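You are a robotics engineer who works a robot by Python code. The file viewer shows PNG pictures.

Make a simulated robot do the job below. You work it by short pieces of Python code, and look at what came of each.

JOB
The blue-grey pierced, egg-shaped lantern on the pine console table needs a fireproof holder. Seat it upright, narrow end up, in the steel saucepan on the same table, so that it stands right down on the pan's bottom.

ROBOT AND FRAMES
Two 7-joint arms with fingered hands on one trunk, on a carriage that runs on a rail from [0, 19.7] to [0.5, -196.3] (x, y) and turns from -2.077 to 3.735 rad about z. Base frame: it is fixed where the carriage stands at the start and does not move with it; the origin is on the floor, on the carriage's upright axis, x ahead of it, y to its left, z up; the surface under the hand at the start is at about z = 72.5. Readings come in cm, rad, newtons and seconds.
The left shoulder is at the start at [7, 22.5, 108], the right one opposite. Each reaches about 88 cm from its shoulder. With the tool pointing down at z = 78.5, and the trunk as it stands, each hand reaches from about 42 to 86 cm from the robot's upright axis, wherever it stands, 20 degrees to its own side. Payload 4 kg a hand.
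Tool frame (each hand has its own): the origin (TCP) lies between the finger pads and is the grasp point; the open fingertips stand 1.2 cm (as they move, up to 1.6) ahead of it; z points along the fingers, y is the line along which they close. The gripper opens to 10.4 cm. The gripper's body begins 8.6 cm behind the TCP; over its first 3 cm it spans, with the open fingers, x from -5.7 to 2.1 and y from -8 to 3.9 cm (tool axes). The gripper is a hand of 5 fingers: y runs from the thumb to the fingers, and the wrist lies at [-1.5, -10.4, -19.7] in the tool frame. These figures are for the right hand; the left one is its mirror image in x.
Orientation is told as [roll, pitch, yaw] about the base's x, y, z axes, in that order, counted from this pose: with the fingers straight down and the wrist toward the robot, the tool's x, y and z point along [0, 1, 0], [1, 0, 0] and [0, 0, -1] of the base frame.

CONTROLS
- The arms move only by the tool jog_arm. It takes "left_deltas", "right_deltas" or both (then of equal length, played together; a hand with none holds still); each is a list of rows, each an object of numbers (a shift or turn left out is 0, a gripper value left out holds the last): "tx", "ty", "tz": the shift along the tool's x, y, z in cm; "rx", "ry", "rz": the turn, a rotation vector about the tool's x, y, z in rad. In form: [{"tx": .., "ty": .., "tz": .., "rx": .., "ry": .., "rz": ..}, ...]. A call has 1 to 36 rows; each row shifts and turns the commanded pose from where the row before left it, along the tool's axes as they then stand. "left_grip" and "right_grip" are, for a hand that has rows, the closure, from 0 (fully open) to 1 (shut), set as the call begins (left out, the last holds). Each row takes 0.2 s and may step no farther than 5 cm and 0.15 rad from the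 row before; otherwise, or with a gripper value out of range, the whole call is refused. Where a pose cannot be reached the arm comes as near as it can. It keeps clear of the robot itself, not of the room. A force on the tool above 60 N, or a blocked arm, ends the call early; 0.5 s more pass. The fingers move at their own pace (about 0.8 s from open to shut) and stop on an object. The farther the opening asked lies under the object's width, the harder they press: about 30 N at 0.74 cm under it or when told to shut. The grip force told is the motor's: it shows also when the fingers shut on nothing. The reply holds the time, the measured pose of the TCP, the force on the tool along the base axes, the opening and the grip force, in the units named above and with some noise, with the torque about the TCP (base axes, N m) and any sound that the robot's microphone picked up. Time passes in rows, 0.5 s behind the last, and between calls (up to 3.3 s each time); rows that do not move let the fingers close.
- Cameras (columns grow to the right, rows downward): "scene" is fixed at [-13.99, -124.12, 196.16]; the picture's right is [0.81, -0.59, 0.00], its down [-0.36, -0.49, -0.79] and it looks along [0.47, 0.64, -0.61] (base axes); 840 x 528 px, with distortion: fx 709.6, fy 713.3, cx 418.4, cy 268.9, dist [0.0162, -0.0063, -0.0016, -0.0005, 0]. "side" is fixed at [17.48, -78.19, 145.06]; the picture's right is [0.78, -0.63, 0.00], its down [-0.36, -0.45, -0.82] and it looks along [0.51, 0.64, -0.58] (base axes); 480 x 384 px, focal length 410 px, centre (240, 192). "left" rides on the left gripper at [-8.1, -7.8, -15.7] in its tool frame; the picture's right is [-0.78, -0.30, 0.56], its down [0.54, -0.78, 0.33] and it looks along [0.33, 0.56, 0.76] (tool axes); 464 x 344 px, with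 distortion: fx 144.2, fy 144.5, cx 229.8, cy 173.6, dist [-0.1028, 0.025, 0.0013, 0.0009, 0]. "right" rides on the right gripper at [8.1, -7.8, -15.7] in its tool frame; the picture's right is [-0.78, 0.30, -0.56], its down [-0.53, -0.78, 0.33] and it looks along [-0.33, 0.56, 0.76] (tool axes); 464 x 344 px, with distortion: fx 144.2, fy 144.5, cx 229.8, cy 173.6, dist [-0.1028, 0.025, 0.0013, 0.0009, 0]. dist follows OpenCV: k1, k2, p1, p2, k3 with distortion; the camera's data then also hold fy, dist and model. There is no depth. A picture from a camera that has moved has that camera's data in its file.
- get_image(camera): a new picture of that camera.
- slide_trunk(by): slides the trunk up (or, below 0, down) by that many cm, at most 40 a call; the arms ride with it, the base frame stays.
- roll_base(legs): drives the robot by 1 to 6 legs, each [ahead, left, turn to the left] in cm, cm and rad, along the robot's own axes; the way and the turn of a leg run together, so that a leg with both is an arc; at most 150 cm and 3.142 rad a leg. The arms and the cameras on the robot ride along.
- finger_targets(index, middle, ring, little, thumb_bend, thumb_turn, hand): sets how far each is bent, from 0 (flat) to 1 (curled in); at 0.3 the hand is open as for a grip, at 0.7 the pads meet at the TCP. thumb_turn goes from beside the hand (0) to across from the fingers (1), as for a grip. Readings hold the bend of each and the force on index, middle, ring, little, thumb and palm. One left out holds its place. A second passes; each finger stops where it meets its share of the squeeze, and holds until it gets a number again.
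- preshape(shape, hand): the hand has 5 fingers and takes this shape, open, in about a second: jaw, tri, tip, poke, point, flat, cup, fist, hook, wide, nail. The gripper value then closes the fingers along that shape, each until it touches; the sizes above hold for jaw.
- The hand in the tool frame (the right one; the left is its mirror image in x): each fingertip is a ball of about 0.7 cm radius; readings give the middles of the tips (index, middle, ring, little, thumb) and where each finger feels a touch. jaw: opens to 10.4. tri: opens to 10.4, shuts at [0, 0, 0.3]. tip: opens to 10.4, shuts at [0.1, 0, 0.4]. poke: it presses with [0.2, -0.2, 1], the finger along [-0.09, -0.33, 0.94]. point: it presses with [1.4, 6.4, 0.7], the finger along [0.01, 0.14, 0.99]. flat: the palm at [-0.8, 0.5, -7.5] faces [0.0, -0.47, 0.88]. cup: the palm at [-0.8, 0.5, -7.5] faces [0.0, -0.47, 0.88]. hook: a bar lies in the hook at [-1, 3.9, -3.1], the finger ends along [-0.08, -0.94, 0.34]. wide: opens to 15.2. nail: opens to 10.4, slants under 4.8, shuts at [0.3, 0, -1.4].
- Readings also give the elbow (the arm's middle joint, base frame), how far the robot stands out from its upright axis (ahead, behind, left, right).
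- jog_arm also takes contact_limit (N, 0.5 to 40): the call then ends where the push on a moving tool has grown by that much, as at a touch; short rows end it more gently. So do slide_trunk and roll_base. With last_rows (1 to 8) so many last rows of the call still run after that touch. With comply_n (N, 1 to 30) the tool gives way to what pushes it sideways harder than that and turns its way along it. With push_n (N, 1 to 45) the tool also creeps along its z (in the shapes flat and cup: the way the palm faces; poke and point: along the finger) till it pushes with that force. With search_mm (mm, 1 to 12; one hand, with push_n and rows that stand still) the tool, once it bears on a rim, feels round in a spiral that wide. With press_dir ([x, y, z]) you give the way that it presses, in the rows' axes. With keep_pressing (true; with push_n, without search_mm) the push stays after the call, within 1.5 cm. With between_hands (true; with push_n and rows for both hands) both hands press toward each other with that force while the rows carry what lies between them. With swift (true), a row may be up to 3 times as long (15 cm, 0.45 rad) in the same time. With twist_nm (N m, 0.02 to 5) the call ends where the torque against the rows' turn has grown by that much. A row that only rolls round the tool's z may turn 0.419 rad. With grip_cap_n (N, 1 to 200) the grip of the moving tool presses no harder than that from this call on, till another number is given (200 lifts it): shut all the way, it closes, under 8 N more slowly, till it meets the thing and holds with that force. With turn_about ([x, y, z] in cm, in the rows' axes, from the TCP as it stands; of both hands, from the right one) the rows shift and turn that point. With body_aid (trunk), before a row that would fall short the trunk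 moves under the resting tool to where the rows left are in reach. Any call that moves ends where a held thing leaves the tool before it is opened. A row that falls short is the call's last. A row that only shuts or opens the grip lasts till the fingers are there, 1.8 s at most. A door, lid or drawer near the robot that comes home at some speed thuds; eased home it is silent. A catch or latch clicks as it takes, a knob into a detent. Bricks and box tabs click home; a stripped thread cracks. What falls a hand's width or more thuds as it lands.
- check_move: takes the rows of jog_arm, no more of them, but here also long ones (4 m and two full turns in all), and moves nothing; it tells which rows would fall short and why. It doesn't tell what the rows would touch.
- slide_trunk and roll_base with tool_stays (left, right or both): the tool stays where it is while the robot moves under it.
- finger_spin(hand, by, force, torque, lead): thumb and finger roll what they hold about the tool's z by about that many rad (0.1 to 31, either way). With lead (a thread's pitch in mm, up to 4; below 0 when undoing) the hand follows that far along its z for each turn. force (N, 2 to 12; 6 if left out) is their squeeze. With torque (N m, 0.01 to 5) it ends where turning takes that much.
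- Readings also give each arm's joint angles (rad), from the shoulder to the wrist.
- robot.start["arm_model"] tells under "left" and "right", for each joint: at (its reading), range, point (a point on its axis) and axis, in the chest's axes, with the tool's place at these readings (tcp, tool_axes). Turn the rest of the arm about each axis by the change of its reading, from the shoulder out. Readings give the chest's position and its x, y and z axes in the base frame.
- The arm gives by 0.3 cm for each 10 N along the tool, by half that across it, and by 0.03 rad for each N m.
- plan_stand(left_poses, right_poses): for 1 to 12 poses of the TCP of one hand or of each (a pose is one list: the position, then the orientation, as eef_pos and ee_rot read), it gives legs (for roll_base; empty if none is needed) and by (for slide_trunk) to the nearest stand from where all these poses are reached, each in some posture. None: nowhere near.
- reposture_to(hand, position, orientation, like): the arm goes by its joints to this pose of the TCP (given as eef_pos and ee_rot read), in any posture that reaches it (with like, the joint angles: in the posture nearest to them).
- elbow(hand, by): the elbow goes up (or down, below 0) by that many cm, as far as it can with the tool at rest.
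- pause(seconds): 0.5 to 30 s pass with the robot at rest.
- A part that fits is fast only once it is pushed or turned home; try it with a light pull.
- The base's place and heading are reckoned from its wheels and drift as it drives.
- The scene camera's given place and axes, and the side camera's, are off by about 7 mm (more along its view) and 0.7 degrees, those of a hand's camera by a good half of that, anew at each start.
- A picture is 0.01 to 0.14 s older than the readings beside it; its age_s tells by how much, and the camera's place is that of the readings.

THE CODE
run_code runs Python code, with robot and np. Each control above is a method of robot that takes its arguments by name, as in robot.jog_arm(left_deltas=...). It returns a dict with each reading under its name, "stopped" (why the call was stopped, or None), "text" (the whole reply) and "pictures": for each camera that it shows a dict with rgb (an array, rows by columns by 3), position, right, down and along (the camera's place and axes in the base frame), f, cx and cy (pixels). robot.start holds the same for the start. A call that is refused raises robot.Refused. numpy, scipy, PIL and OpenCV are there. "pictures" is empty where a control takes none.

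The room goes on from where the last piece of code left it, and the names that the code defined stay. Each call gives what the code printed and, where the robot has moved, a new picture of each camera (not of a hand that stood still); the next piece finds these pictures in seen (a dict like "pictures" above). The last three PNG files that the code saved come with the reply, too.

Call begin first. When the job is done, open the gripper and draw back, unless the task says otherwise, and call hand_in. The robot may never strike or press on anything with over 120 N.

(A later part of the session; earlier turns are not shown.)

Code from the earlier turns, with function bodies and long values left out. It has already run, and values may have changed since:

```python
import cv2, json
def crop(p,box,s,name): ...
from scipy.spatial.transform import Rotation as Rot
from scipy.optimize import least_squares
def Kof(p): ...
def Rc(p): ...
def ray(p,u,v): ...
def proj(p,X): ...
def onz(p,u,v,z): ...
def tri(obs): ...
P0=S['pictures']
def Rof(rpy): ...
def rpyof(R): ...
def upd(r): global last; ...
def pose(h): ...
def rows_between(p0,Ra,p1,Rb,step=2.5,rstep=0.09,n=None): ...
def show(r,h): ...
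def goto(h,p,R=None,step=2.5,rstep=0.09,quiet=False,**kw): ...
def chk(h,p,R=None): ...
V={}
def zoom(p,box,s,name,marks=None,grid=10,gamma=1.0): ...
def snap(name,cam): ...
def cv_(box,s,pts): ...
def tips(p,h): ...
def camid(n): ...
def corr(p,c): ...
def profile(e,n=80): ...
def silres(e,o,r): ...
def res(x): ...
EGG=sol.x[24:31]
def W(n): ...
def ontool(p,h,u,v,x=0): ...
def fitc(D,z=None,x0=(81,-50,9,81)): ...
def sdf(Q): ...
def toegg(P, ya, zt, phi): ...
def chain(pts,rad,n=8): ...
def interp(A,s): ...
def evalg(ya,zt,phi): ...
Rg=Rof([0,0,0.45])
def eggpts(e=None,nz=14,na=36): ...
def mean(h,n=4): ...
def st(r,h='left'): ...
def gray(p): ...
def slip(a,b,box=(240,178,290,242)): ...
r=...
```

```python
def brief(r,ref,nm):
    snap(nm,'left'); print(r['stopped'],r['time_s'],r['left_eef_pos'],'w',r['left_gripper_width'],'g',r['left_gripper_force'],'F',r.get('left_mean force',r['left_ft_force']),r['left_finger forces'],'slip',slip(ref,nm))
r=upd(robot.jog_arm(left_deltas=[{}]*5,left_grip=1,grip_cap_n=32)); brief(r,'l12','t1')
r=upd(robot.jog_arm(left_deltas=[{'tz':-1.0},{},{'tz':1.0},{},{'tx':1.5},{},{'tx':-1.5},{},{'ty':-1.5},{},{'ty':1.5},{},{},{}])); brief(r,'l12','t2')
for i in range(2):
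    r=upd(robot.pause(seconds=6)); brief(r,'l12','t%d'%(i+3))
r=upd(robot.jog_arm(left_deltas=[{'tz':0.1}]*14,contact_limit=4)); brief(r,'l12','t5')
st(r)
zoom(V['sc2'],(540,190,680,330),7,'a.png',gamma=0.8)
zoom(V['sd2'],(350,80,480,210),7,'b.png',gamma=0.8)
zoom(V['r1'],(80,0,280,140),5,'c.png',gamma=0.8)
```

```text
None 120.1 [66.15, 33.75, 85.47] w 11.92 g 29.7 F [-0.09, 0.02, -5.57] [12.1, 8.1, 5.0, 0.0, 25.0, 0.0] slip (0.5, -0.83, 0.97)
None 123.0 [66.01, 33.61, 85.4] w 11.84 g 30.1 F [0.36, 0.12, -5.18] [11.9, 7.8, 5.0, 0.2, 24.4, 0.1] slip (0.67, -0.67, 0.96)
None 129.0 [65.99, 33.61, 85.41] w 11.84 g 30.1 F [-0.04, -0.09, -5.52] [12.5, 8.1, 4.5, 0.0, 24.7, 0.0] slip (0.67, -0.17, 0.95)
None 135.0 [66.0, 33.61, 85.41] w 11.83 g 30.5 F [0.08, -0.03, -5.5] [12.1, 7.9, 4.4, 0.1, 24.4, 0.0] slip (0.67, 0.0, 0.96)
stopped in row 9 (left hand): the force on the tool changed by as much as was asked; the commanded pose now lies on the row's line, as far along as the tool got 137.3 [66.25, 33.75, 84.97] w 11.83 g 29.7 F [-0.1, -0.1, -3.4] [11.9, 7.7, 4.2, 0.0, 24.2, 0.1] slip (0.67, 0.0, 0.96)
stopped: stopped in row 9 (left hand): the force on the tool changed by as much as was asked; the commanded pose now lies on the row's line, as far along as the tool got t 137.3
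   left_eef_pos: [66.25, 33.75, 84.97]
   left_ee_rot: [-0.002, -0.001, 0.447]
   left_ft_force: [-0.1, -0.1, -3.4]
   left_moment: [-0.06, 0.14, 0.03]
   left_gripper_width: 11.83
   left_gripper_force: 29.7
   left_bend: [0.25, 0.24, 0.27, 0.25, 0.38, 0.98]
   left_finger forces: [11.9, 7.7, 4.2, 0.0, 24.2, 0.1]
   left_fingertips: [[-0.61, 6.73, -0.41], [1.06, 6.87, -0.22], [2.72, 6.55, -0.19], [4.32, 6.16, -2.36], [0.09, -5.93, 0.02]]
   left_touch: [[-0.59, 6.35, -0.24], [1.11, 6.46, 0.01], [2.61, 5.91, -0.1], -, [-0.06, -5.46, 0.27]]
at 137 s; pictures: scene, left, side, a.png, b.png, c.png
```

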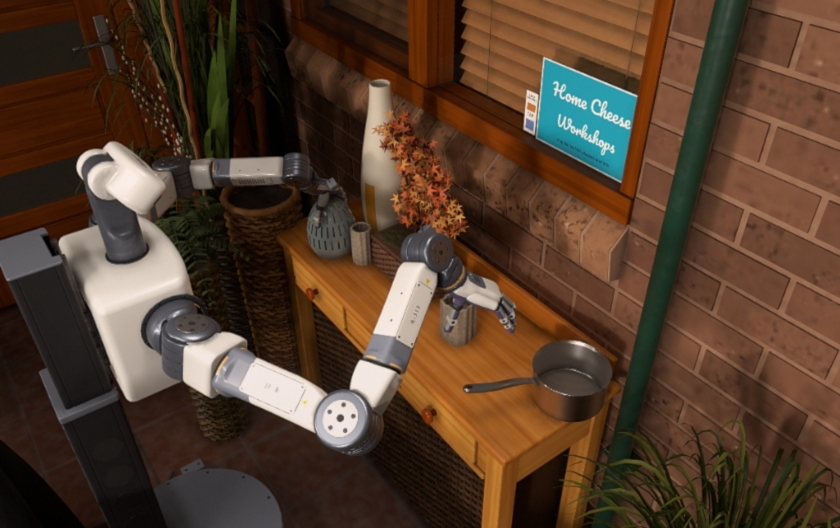

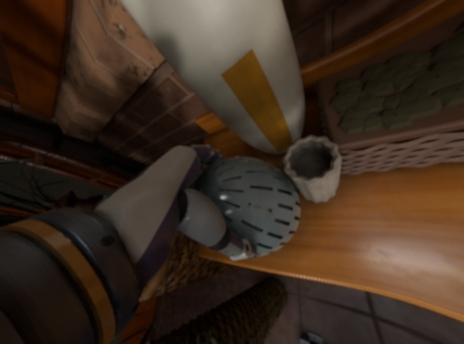

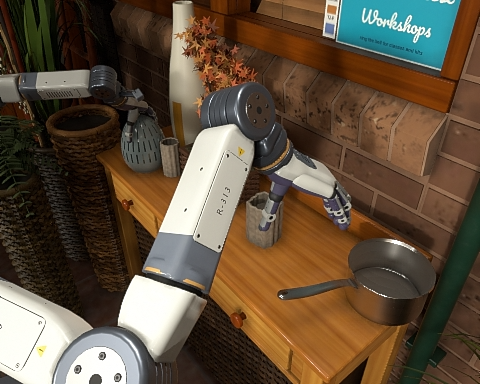

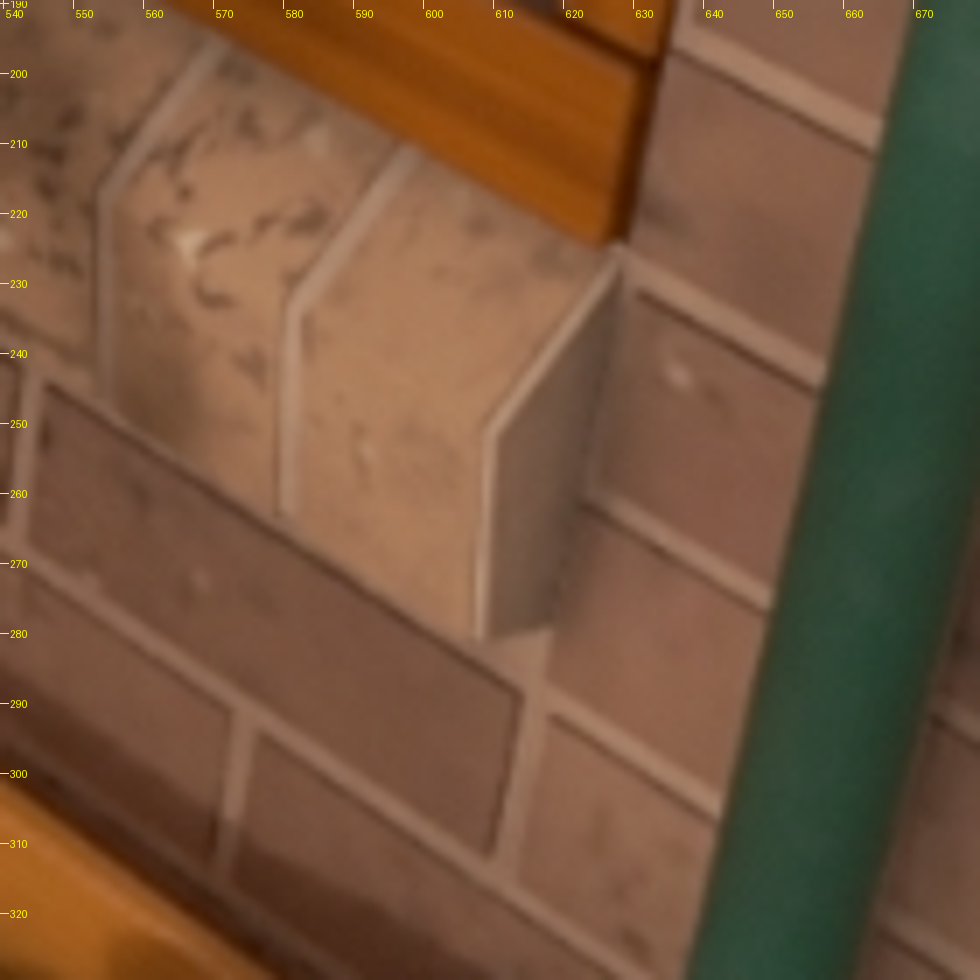

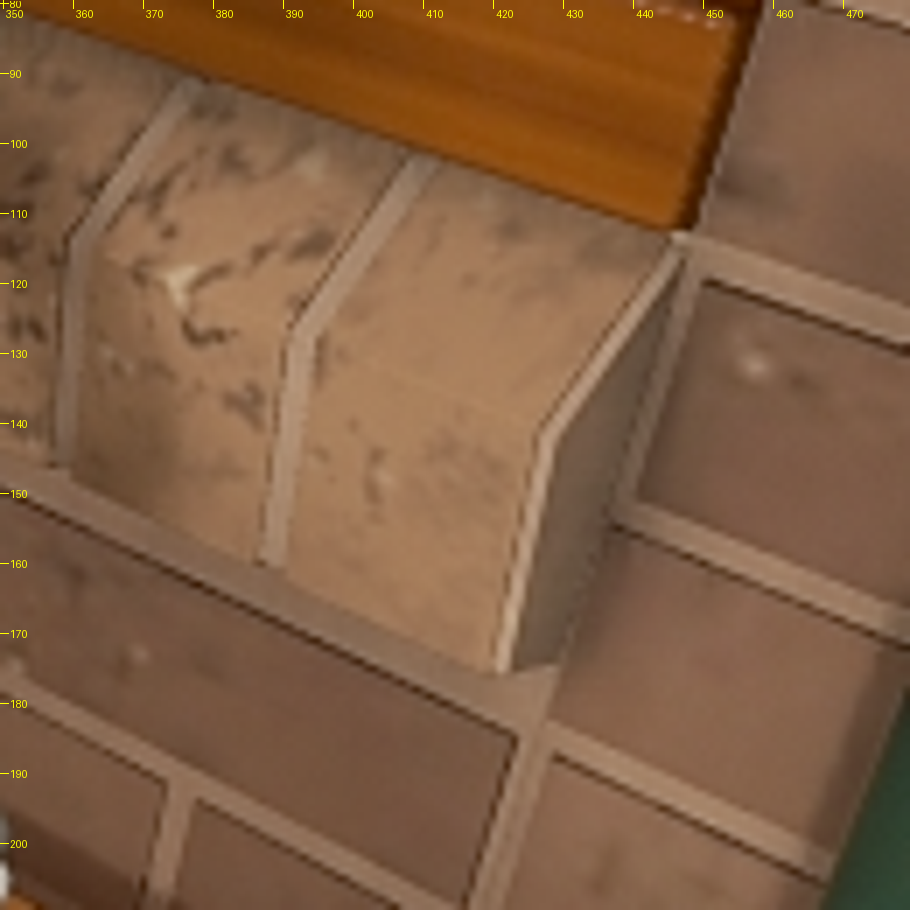

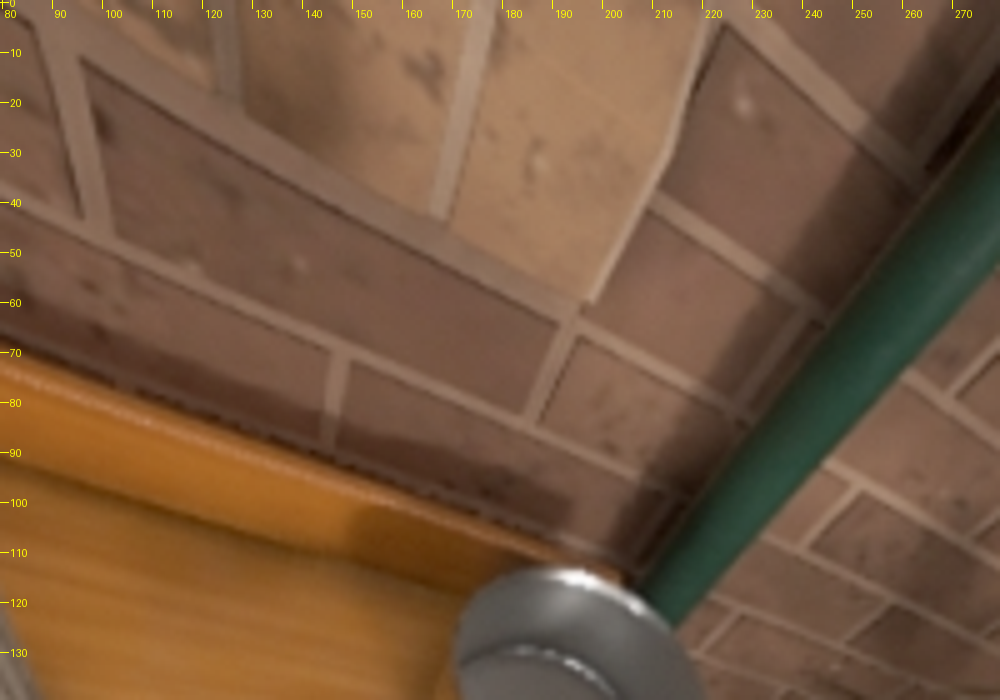

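```python
a=lambda xy:cv_((540,190),7,[xy])[0]; b=lambda xy:cv_((350,80),7,[xy])[0]; c=lambda xy:cv_((80,0),5,[xy])[0]
print('sill front top',tri([(W('sc2'),*a((492,432))),(W('sd2'),*b((545,440))),(W('r1'),*c((668,155)))]))
print('sill front bottom',tri([(W('sc2'),*a((482,638))),(W('sd2'),*b((503,672))),(W('r1'),*c((593,302)))]))
print('wall spot',tri([(W('sc2'),*a((678,374))),(W('sd2'),*b((754,365))),(W('r1'),*c((743,104)))]))
V['r0']=P0['right'];V['sd0']=P0['side'];V['sc0']=P0['scene']
print('cup top',tri([(W('sc0'),458.5,300),(W('sd0'),265,202),(W('r0'),181.5,143),(W('l0'),335,89)]))
print('cup base pts',[onz(W('r0'),u,v,72.5) for u,v in [(159,164),(166,171),(176,173),(182,170)]])
print('planter front',[onz(W('l2'),u,v,72.5) for u,v in [(312,162),(380,159),(460,146)]],onz(W('r0'),131,133,72.5))
print('table front',[onz(W('l2'),u,v,72.5) for u,v in [(230,212),(330,221),(450,236)]],[onz(W('r1'),u,v,72.5) for u,v in [(20,220),(100,217),(190,217)]])
for yaw in (0.45,0.2,0,-0.3):
    print(yaw,robot.plan_stand(left_poses=[[80.6,-50.2,85,0,0,yaw],[80.6,-50.2,97,0,0,yaw],[60,-32,97,0,0,yaw]])['text'])
crop(V['l0'],(60,0,340,160),3.5,'a.png'); crop(V['r0'],(0,0,280,160),3.5,'b.png');crop(V['l1b'],(220,0,464,160),4,'c.png')
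```

```text
sill front top (array([ 95.33, -43.61, 104.34]), [0.14, 0.21, 0.17])
sill front bottom (array([ 96.89, -43.68,  95.47]), [0.12, 0.13, 0.18])
wall spot (array([ 99.98, -46.79, 106.54]), [0.16, 0.1, 0.21])
cup top (array([ 73.15, -18.19,  84.24]), [0.12, 0.19, 0.51, 0.49])
cup base pts [array([ 69.9 , -15.32,  72.5 ]), array([ 69.1 , -18.34,  72.5 ]), array([ 70.34, -21.35,  72.5 ]), array([ 72.48, -22.51,  72.5 ])]
planter front [array([72.72, 21.12, 72.5 ]), array([72.08,  6.01, 72.5 ]), array([73.54, -4.48, 72.5 ])] [73.84 -2.79 72.5 ]
table front [array([56.31, 47.07, 72.5 ]), array([56.69, 17.28, 72.5 ]), array([56.46, -0.08, 72.5 ])] [array([ 56.28, -15.81,  72.5 ]), array([ 56.56, -27.89,  72.5 ]), array([ 56.74, -51.48,  72.5 ])]
0.45 legs: [[0.09, -37.26, 0.0], [0.0, 0.0, -1.047]]
by: 0.0
0.2 legs: [[0.09, -37.26, 0.0], [0.0, 0.0, -1.047]]
by: 0.0
0 legs: [[0.07, -29.76, 0.0], [0.0, 0.0, -1.047]]
by: 0.0
-0.3 legs: [[0.07, -29.76, 0.0], [0.0, 0.0, -1.047]]
by: 0.0
at 137 s; pictures: scene, side, a.png, b.png, c.png
```

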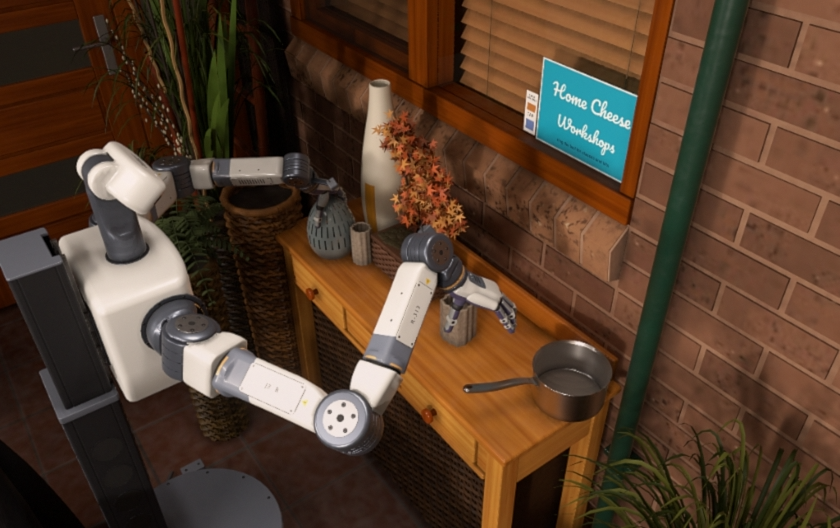

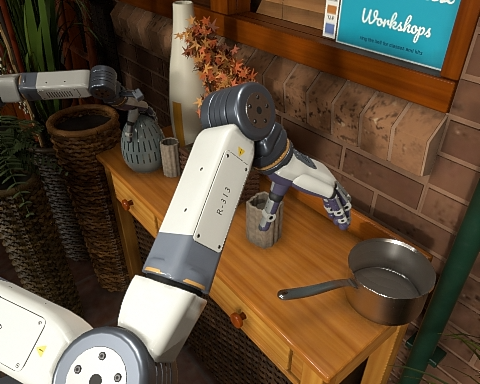

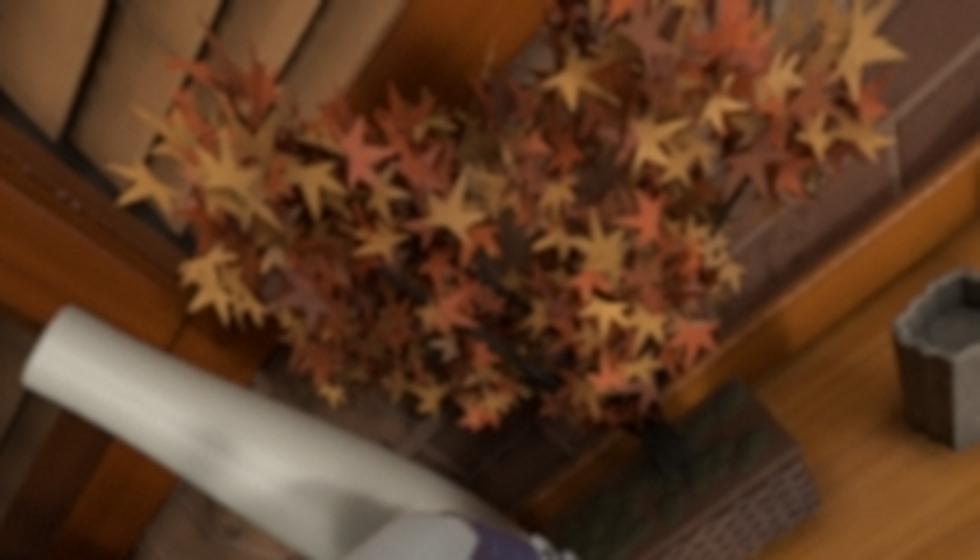

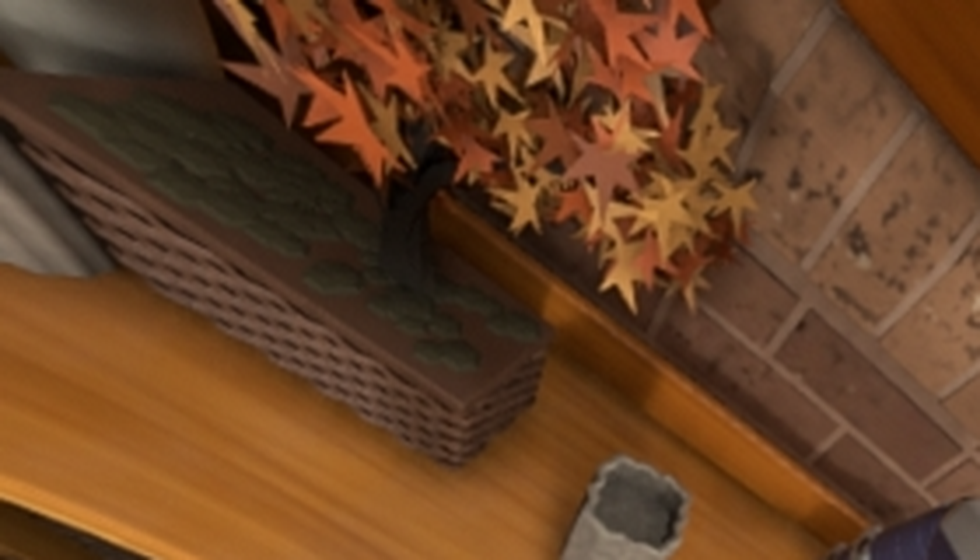

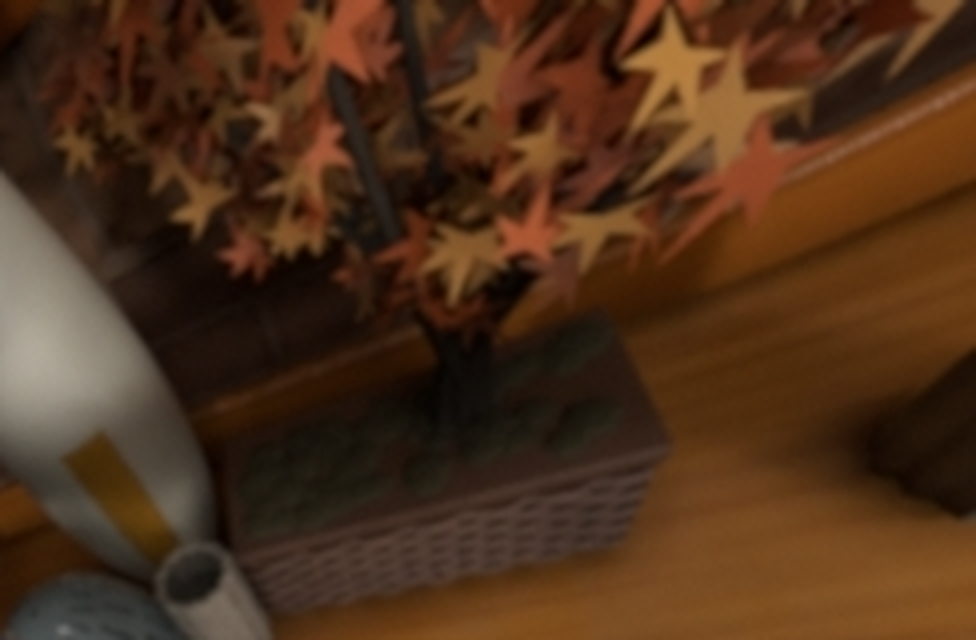

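```python
r=goto('left',[65.8,34.0,87.0],Rg,step=0.4,quiet=True); brief(r,'l12','c0')
if not r['stopped']:
    r=goto('left',[58.4,34.0,87.0],Rg,step=0.7,quiet=True,contact_limit=6); brief(r,'l12','c1')
st(r)
```

```text
None 138.9 [65.66, 33.96, 86.99] w 11.82 g 29.5 F [-0.5, -0.8, -5.0] [11.9, 7.8, 4.3, 0.1, 23.7, 0.0] slip (0.83, 0.17, 0.92)
None 142.2 [58.39, 33.98, 86.89] w 11.83 g 30.3 F [-0.4, 0.2, -4.8] [11.9, 7.0, 4.1, 0.1, 22.8, 0.0] slip (1.0, 0.0, 0.89)
stopped: None t 142.2
   left_eef_pos: [58.39, 33.98, 86.89]
   left_ee_rot: [0.003, -0.002, 0.447]
   left_ft_force: [-0.4, 0.2, -4.8]
   left_moment: [-0.02, -0.01, 0.0]
   left_gripper_width: 11.83
   left_gripper_force: 30.3
   left_bend: [0.25, 0.24, 0.27, 0.25, 0.37, 0.98]
   left_finger forces: [11.9, 7.0, 4.1, 0.1, 22.8, 0.0]
   left_fingertips: [[-0.61, 6.73, -0.41], [1.06, 6.87, -0.22], [2.72, 6.55, -0.19], [4.32, 6.16, -2.36], [0.09, -5.93, 0.02]]
   left_touch: [[-0.66, 6.39, -0.21], [1.09, 6.43, 0.03], [2.62, 6.04, -0.11], -, [0.06, -5.39, 0.32]]
at 142 s; pictures: scene, left, side
```

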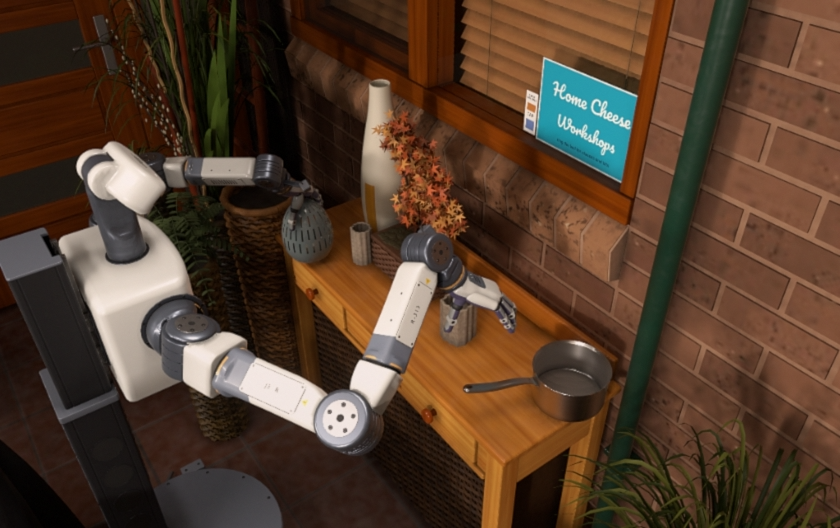

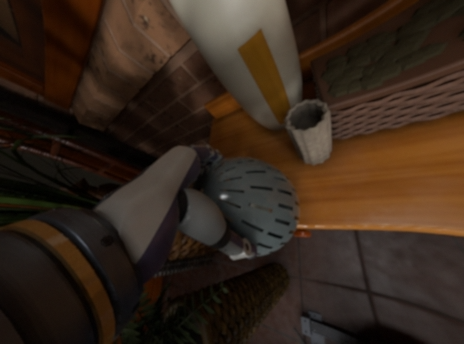

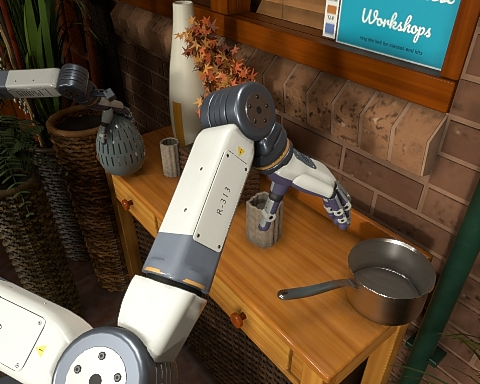

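```python
r=upd(robot.roll_base(legs=[[0,-28,0]],contact_limit=6)); brief(r,'c1','c2'); print(r['robot x, y, heading'])
st(r)
```

```text
None 148.4 [58.47, 6.18, 86.96] w 11.82 g 29.6 F [1.1, -0.4, -5.3] [11.8, 7.1, 3.6, 0.1, 22.5, 0.0] slip (0.33, 0.0, 0.98)
[0.06, -27.31, -0.001]
stopped: None t 148.4
   left_eef_pos: [58.47, 6.18, 86.96]
   left_ee_rot: [0.003, -0.001, 0.447]
   left_ft_force: [1.1, -0.4, -5.3]
   left_moment: [-0.03, 0.05, 0.06]
   left_gripper_width: 11.82
   left_gripper_force: 29.6
   left_bend: [0.26, 0.25, 0.27, 0.25, 0.36, 0.98]
   left_finger forces: [11.8, 7.1, 3.6, 0.1, 22.5, 0.0]
   left_fingertips: [[-0.61, 6.73, -0.41], [1.06, 6.87, -0.22], [2.7, 6.39, -0.16], [4.32, 6.16, -2.36], [0.0, -5.94, 0.07]]
   left_touch: [[-0.65, 6.35, -0.22], [1.11, 6.5, -0.03], [2.65, 5.99, 0.01], -, [-0.02, -5.35, 0.27]]
at 148 s; pictures: scene, right, left, side
```

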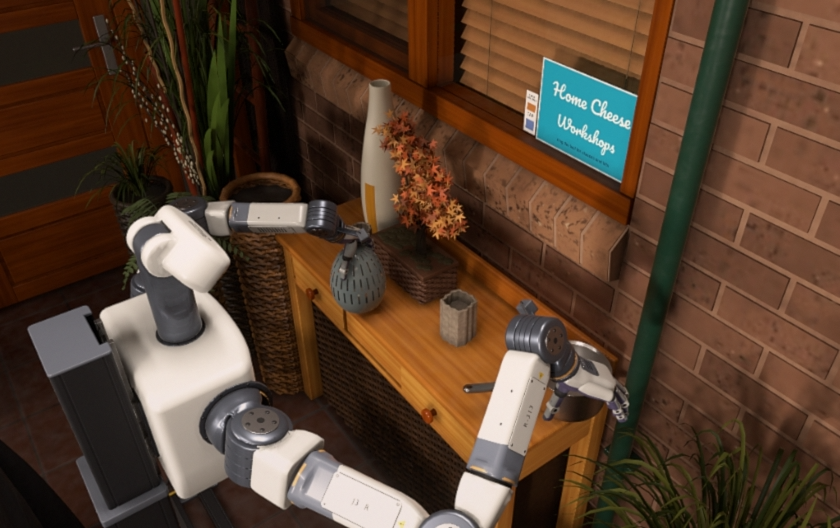

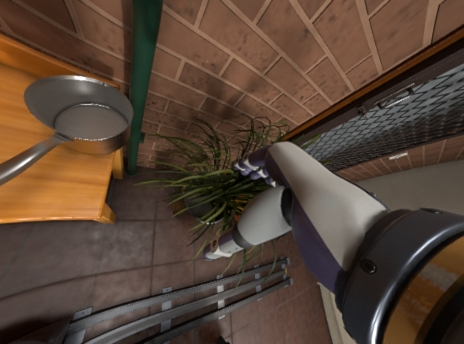

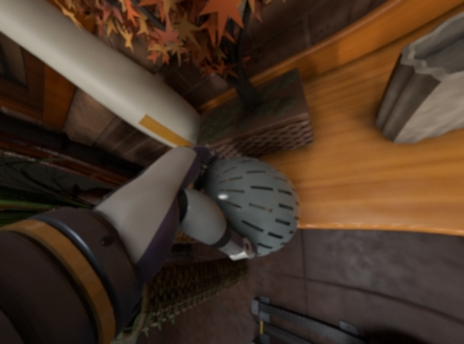

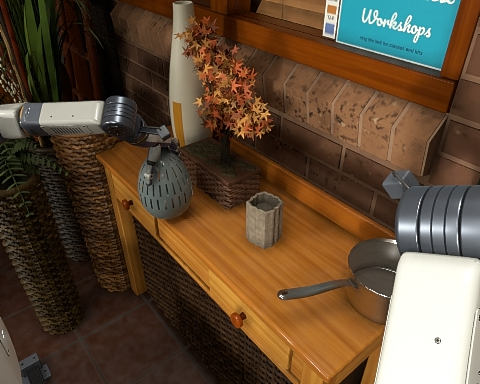

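```python
r=upd(robot.roll_base(legs=[[0,-33,0]],contact_limit=6)); brief(r,'c1','c3'); print(r['robot x, y, heading'])
snap('r_c3','right'); snap('sd_c3','side'); snap('sc_c3','scene')
st(r)
```

```text
None 155.5 [58.62, -26.91, 86.74] w 11.82 g 29.8 F [-0.5, -0.3, -5.3] [11.8, 7.0, 3.6, 0.0, 22.5, 0.0] slip (0.33, 0.17, 0.96)
[0.35, -61.21, -0.001]
stopped: None t 155.5
   left_eef_pos: [58.62, -26.91, 86.74]
   left_ee_rot: [0.003, -0.001, 0.447]
   left_ft_force: [-0.5, -0.3, -5.3]
   left_moment: [-0.04, 0.04, 0.04]
   left_gripper_width: 11.82
   left_gripper_force: 29.8
   left_bend: [0.26, 0.25, 0.27, 0.25, 0.36, 0.98]
   left_finger forces: [11.8, 7.0, 3.6, 0.0, 22.5, 0.0]
   left_fingertips: [[-0.61, 6.73, -0.41], [1.06, 6.87, -0.22], [2.7, 6.39, -0.16], [4.32, 6.16, -2.36], [0.0, -5.94, 0.07]]
   left_touch: [[-0.59, 6.48, -0.12], [1.12, 6.5, -0.05], [2.6, 6.03, 0.06], -, [-0.01, -5.34, 0.32]]
at 156 s; pictures: scene, right, left, side
```

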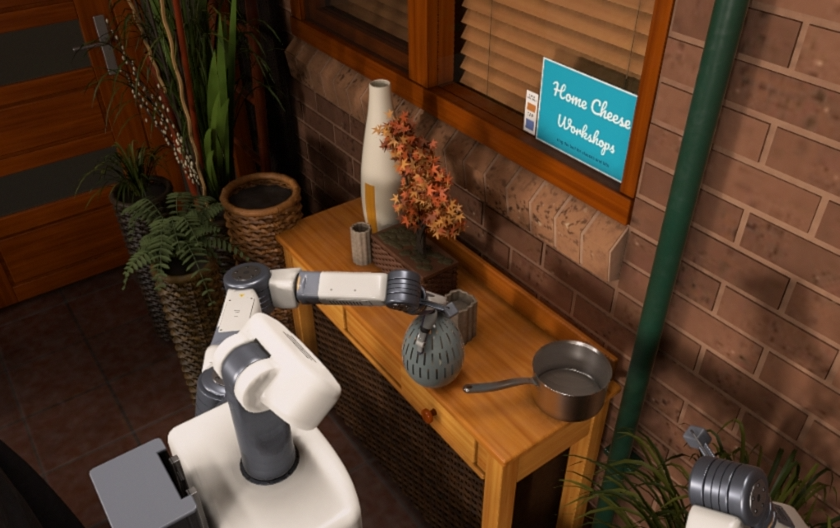

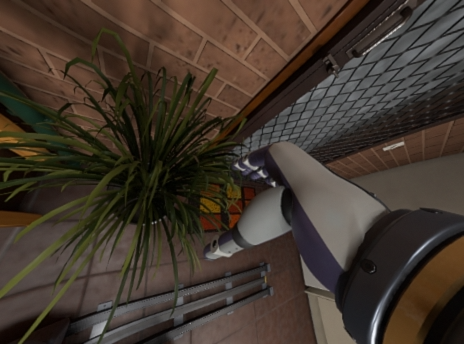

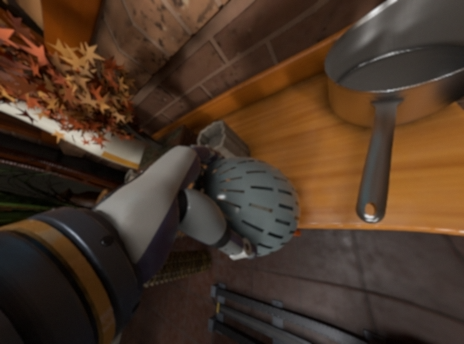

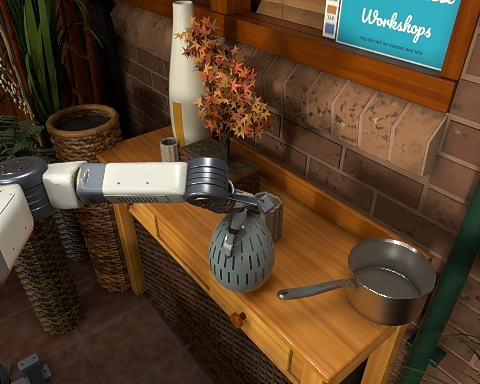

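```python
r=upd(robot.roll_base(legs=[[0,0,-0.35]],tool_stays='left')); brief(r,'c1','c4'); show(r,'left')
snap('sd_c4','side'); snap('sc_c4','scene')
Rp=Rof([0,0,0.1])
print(chk('left',[80.6,-50,98],Rp)); print(chk('left',[80.6,-50,84.5],Rp))
zoom(V['sd_c4'],(190,185,300,305),8,'a.png',gamma=0.7)
zoom(V['sc_c4'],(385,290,485,400),9,'b.png',gamma=0.7)
zoom(V['c4'],(180,130,320,280),7,'c.png',gamma=0.7)
```

```text
None 159.0 [58.48, -27.02, 86.77] w 11.79 g 30.0 F [0.1, -0.7, -4.8] [11.8, 6.9, 5.0, 0.1, 23.3, 0.0] slip (0.33, 0.33, 0.96)
stopped: None | t 159.0
   left eef_pos [58.48, -27.02, 86.77]
   left ee_rot [0.003, -0.004, 0.447]
   left ft_force [0.1, -0.7, -4.8]
   left moment [-0.05, 0.01, 0.02]
   left gripper_width 11.79
   left gripper_force 30.0
   left bend [0.26, 0.25, 0.27, 0.25, 0.38, 0.98]
   left finger forces [11.8, 6.9, 5.0, 0.1, 23.3, 0.0]
   left joint angles [1.187, 1.703, -1.276, 2.114, 0.932, -1.281, 1.342]
   left elbow [23.86, -9.52, 109.92]
   base [0.31, -61.27, -0.351] chest [0.22, -60.9, 108.31]
every row is in reach
left fingertips at the last pose, as now bent (base frame): [[87.5, -50.0, 98.3], [87.4, -48.3, 98.2], [86.7, -46.7, 98.2], [86.4, -45.1, 100.3], [74.7, -50.5, 97.9]]
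every row is in reach
left fingertips at the last pose, as now bent (base frame): [[87.4, -49.9, 84.8], [87.4, -48.2, 84.7], [86.7, -46.7, 84.7], [86.4, -45.1, 86.8], [74.7, -50.5, 84.4]]
at 159 s; pictures: scene, right, side, a.png, b.png, c.png
```

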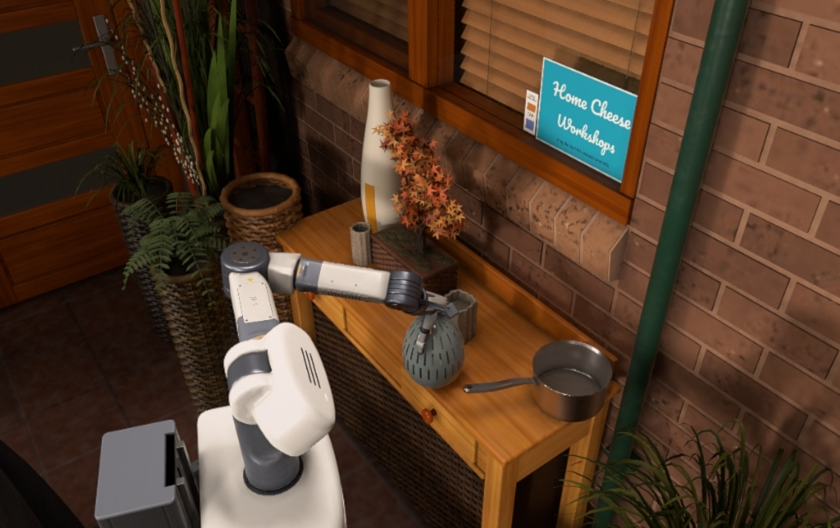

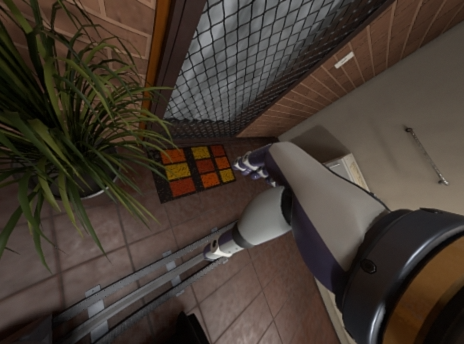

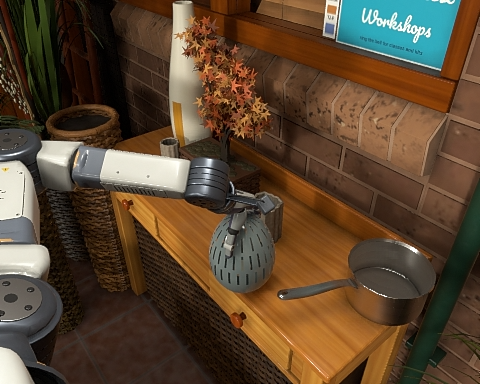

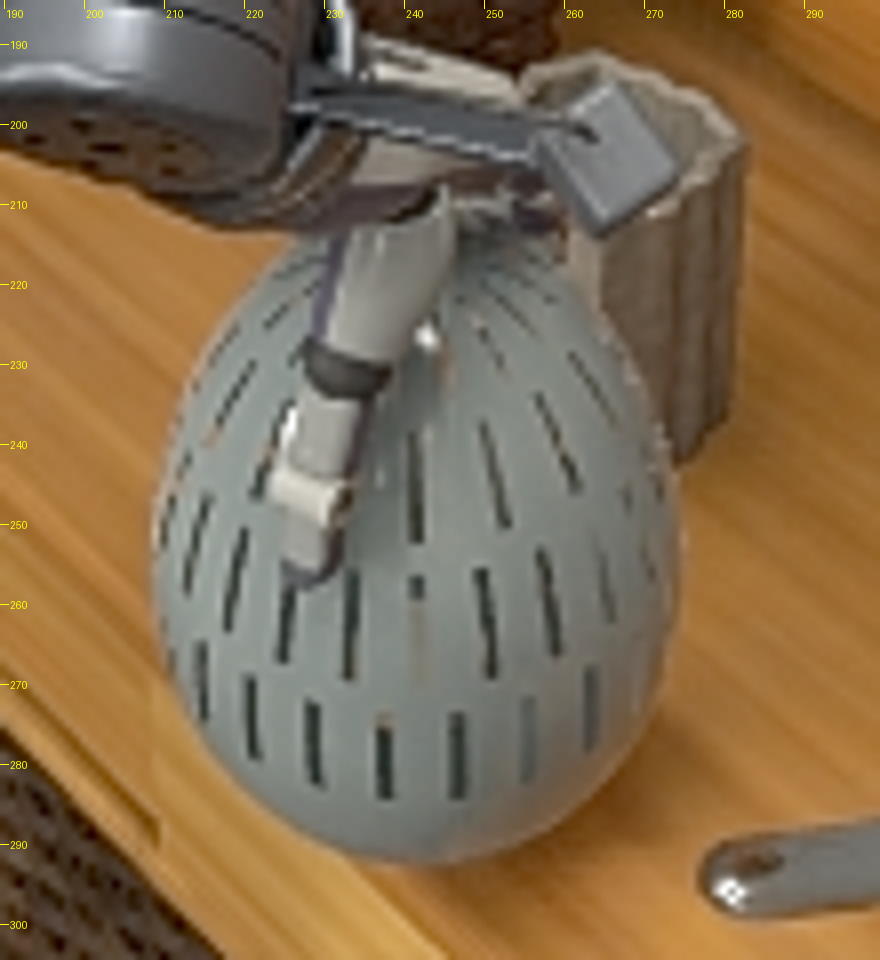

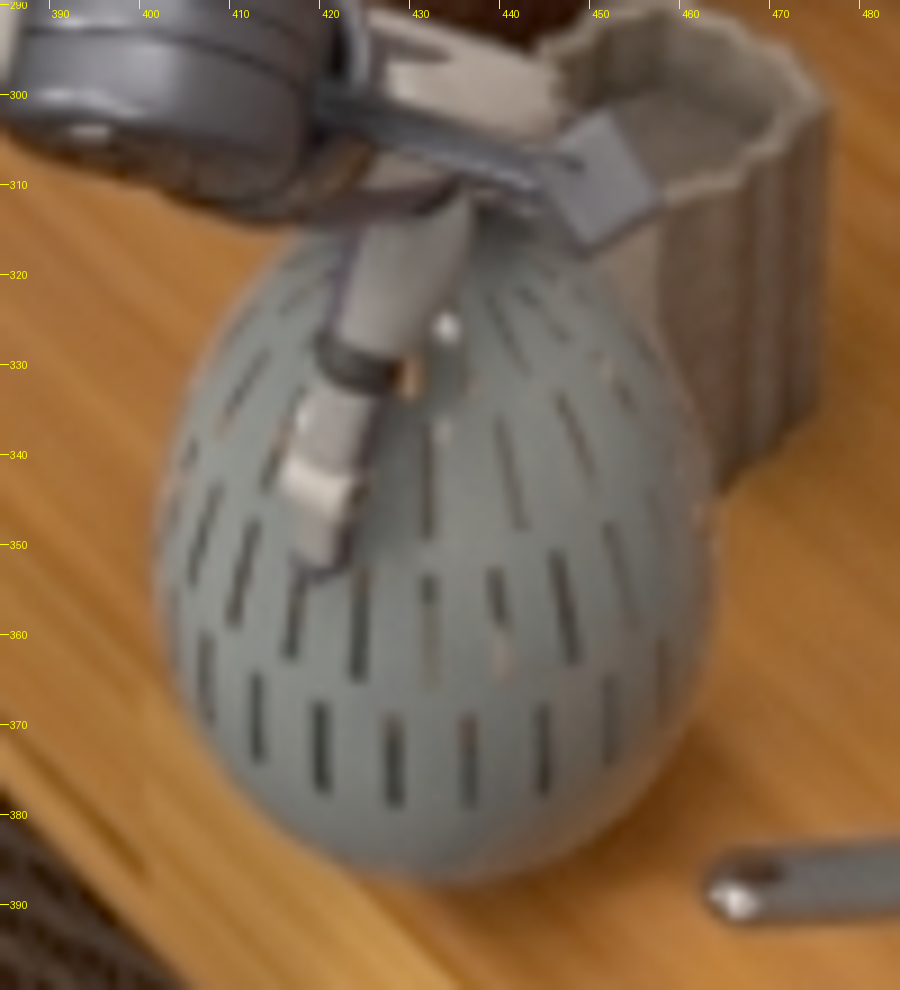

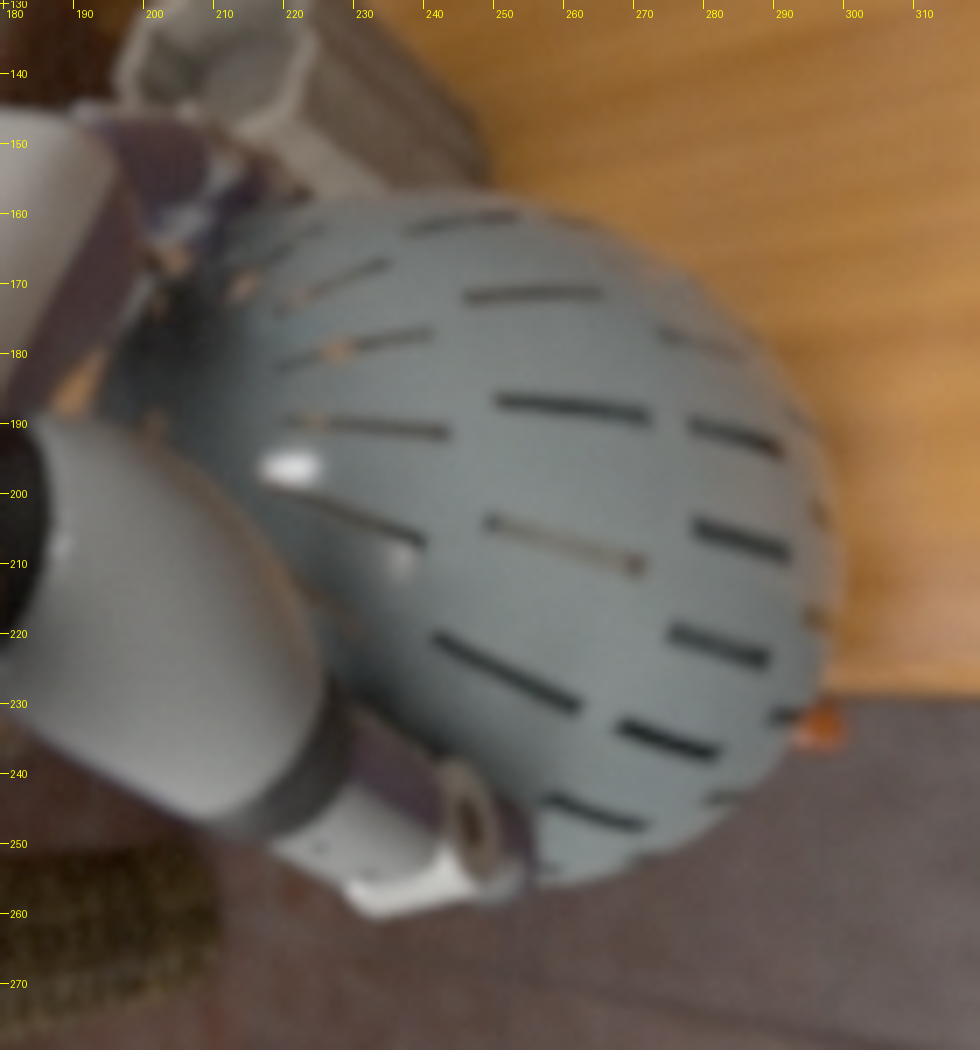

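```python
SIL2={'sd_c4':cv_((190,185),8,[(290,243),(220,325),(175,420),(153,520),(153,610),(175,700),(230,785),(310,845),(410,866),(510,848),(600,790),(660,700),(683,600),(678,500),(645,390),(590,300)]),
'sc_c4':cv_((385,290),9,[(290,245),(215,340),(170,450),(155,550),(168,660),(220,770),(310,848),(430,886),(540,865),(630,795),(695,690),(719,580),(705,460),(660,350)]),
'c4':cv_((180,130),7,[(330,198),(440,187),(550,200),(660,250),(760,340),(825,450),(844,560),(828,670),(780,760),(700,838),(600,880)])}
def fitegg(SS,x0,extra=None):
    def f(x):
        Rt=Rot.from_rotvec([x[3],x[4],0]).as_matrix(); c0=np.array([EGG[0],EGG[1],EGG[3]]); out=[]
        for n,pts in SS.items():
            w=W(n); off=np.zeros(3) if camid(n)==2 else np.array([x[5],x[6],0])
            for uv in pts:
                o,r=ray(w,*uv); o=o+off
                out.append(silres(EGG,Rt.T@(o-x[:3])+c0,Rt.T@r)*w['f']/0.6)
        out+=list(x[5:7]/1.0)+list(x[3:5]/0.1)
        if extra: out+=extra(x)
        return out
    s=least_squares(f,x0,diff_step=None); return s.x,np.sqrt(np.mean(s.fun**2))
tp=tips(V['c4'],'left')[4]
def ex(x):
    q=tp-[x[5],x[6],0]
    return list((proj(W('sd_c4'),q)[0]-cv_((190,185),8,[(310,563)])[0])/0.7)+list((proj(W('sc_c4'),q)[0]-cv_((385,290),9,[(322,553)])[0])/0.7)
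x,rms=fitegg(SIL2,[59,-26.5,80,0,0,0,0],ex); print(np.round(x,3).tolist(),rms)
pt,Rt_=np.array(V['c4']['left_eef_pos']),Rof(V['c4']['left_ee_rot'])
EinT=Rt_.T@(x[:3]-pt); print('belly centre in tool',EinT)
PAN=np.array([80.92,-49.95])
def circ(c,r,z,n=90): a=np.linspace(0,2*np.pi,n,endpoint=False); return np.c_[c[0]+r*np.cos(a),c[1]+r*np.sin(a),np.full(n,z)]
zoom(V['c4'],(300,0,464,240),4.5,'a.png',marks=[('red',proj(W('c4'),circ(PAN,8.93,82.28))),('lime',proj(W('c4'),circ(PAN,8.16,72.9))),('red',proj(W('c4'),[57.93,-41.27,82.62]))],gamma=0.7)
```

```text
[58.642, -26.692, 80.211, 0.127, -0.17, -0.336, -0.028] 1.8645914859183759
belly centre in tool [0.21 0.26 6.56]
at 159 s; pictures: a.png
```

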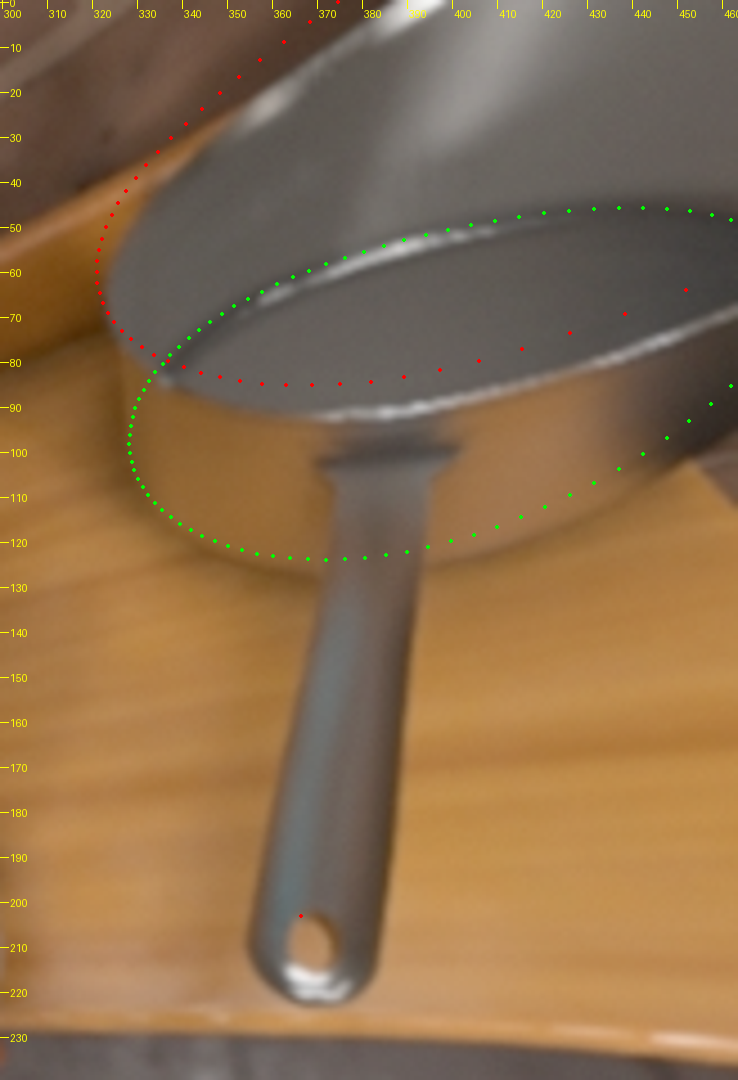

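```python
p,_=pose('left')
r=goto('left',[58.8,-27.0,98.0],Rg,step=1.0,quiet=True); brief(r,'c1','d0')
if not r['stopped']:
    r=goto('left',[70,-39,98.0],Rof([0,0,0.3]),step=1.2,quiet=True); brief(r,'c1','d1')
if not r['stopped']:
    r=goto('left',[80.4,-50.2,97.5],Rof([0,0,0.15]),step=1.2,quiet=True); 
    mean('left',2); brief(r,'c1','d2')
snap('sd_d2','side'); snap('sc_d2','scene')
zoom(V['sd_d2'],(335,150,455,335),5.5,'a.png',gamma=0.7)
zoom(V['sc_d2'],(515,265,635,435),6,'b.png',gamma=0.7)
zoom(V['d2'],(180,130,340,280),6.5,'c.png',gamma=0.7)
```

```text
None 161.8 [58.83, -27.13, 98.05] w 11.79 g 30.0 F [-0.7, 0.2, -5.5] [12.3, 6.8, 3.8, 0.0, 22.8, 0.0] slip (0.0, -0.33, 0.93)
None 165.0 [69.96, -38.95, 97.93] w 11.74 g 30.0 F [-0.2, 0.4, -5.4] [12.0, 6.8, 3.8, 0.0, 22.4, 0.1] slip (0.5, -0.33, 0.85)
mean left [ 80.42 -50.22  97.56] [0.003, 0.005, 0.15] F [-0.2  -0.05 -5.4 ] M [-0.005, 0.045, -0.005] w 11.73 [11.7, 7.0, 4.3, 0.0, 22.7, 0.0]
None 168.2 [80.43, -50.24, 97.58] w 11.73 g 29.9 F [-0.5, 0.2, -5.6] [11.6, 7.1, 4.0, 0.1, 22.8, 0.1] slip (0.33, -0.5, 0.84)
at 169 s; pictures: scene, left, side, a.png, b.png, c.png
```

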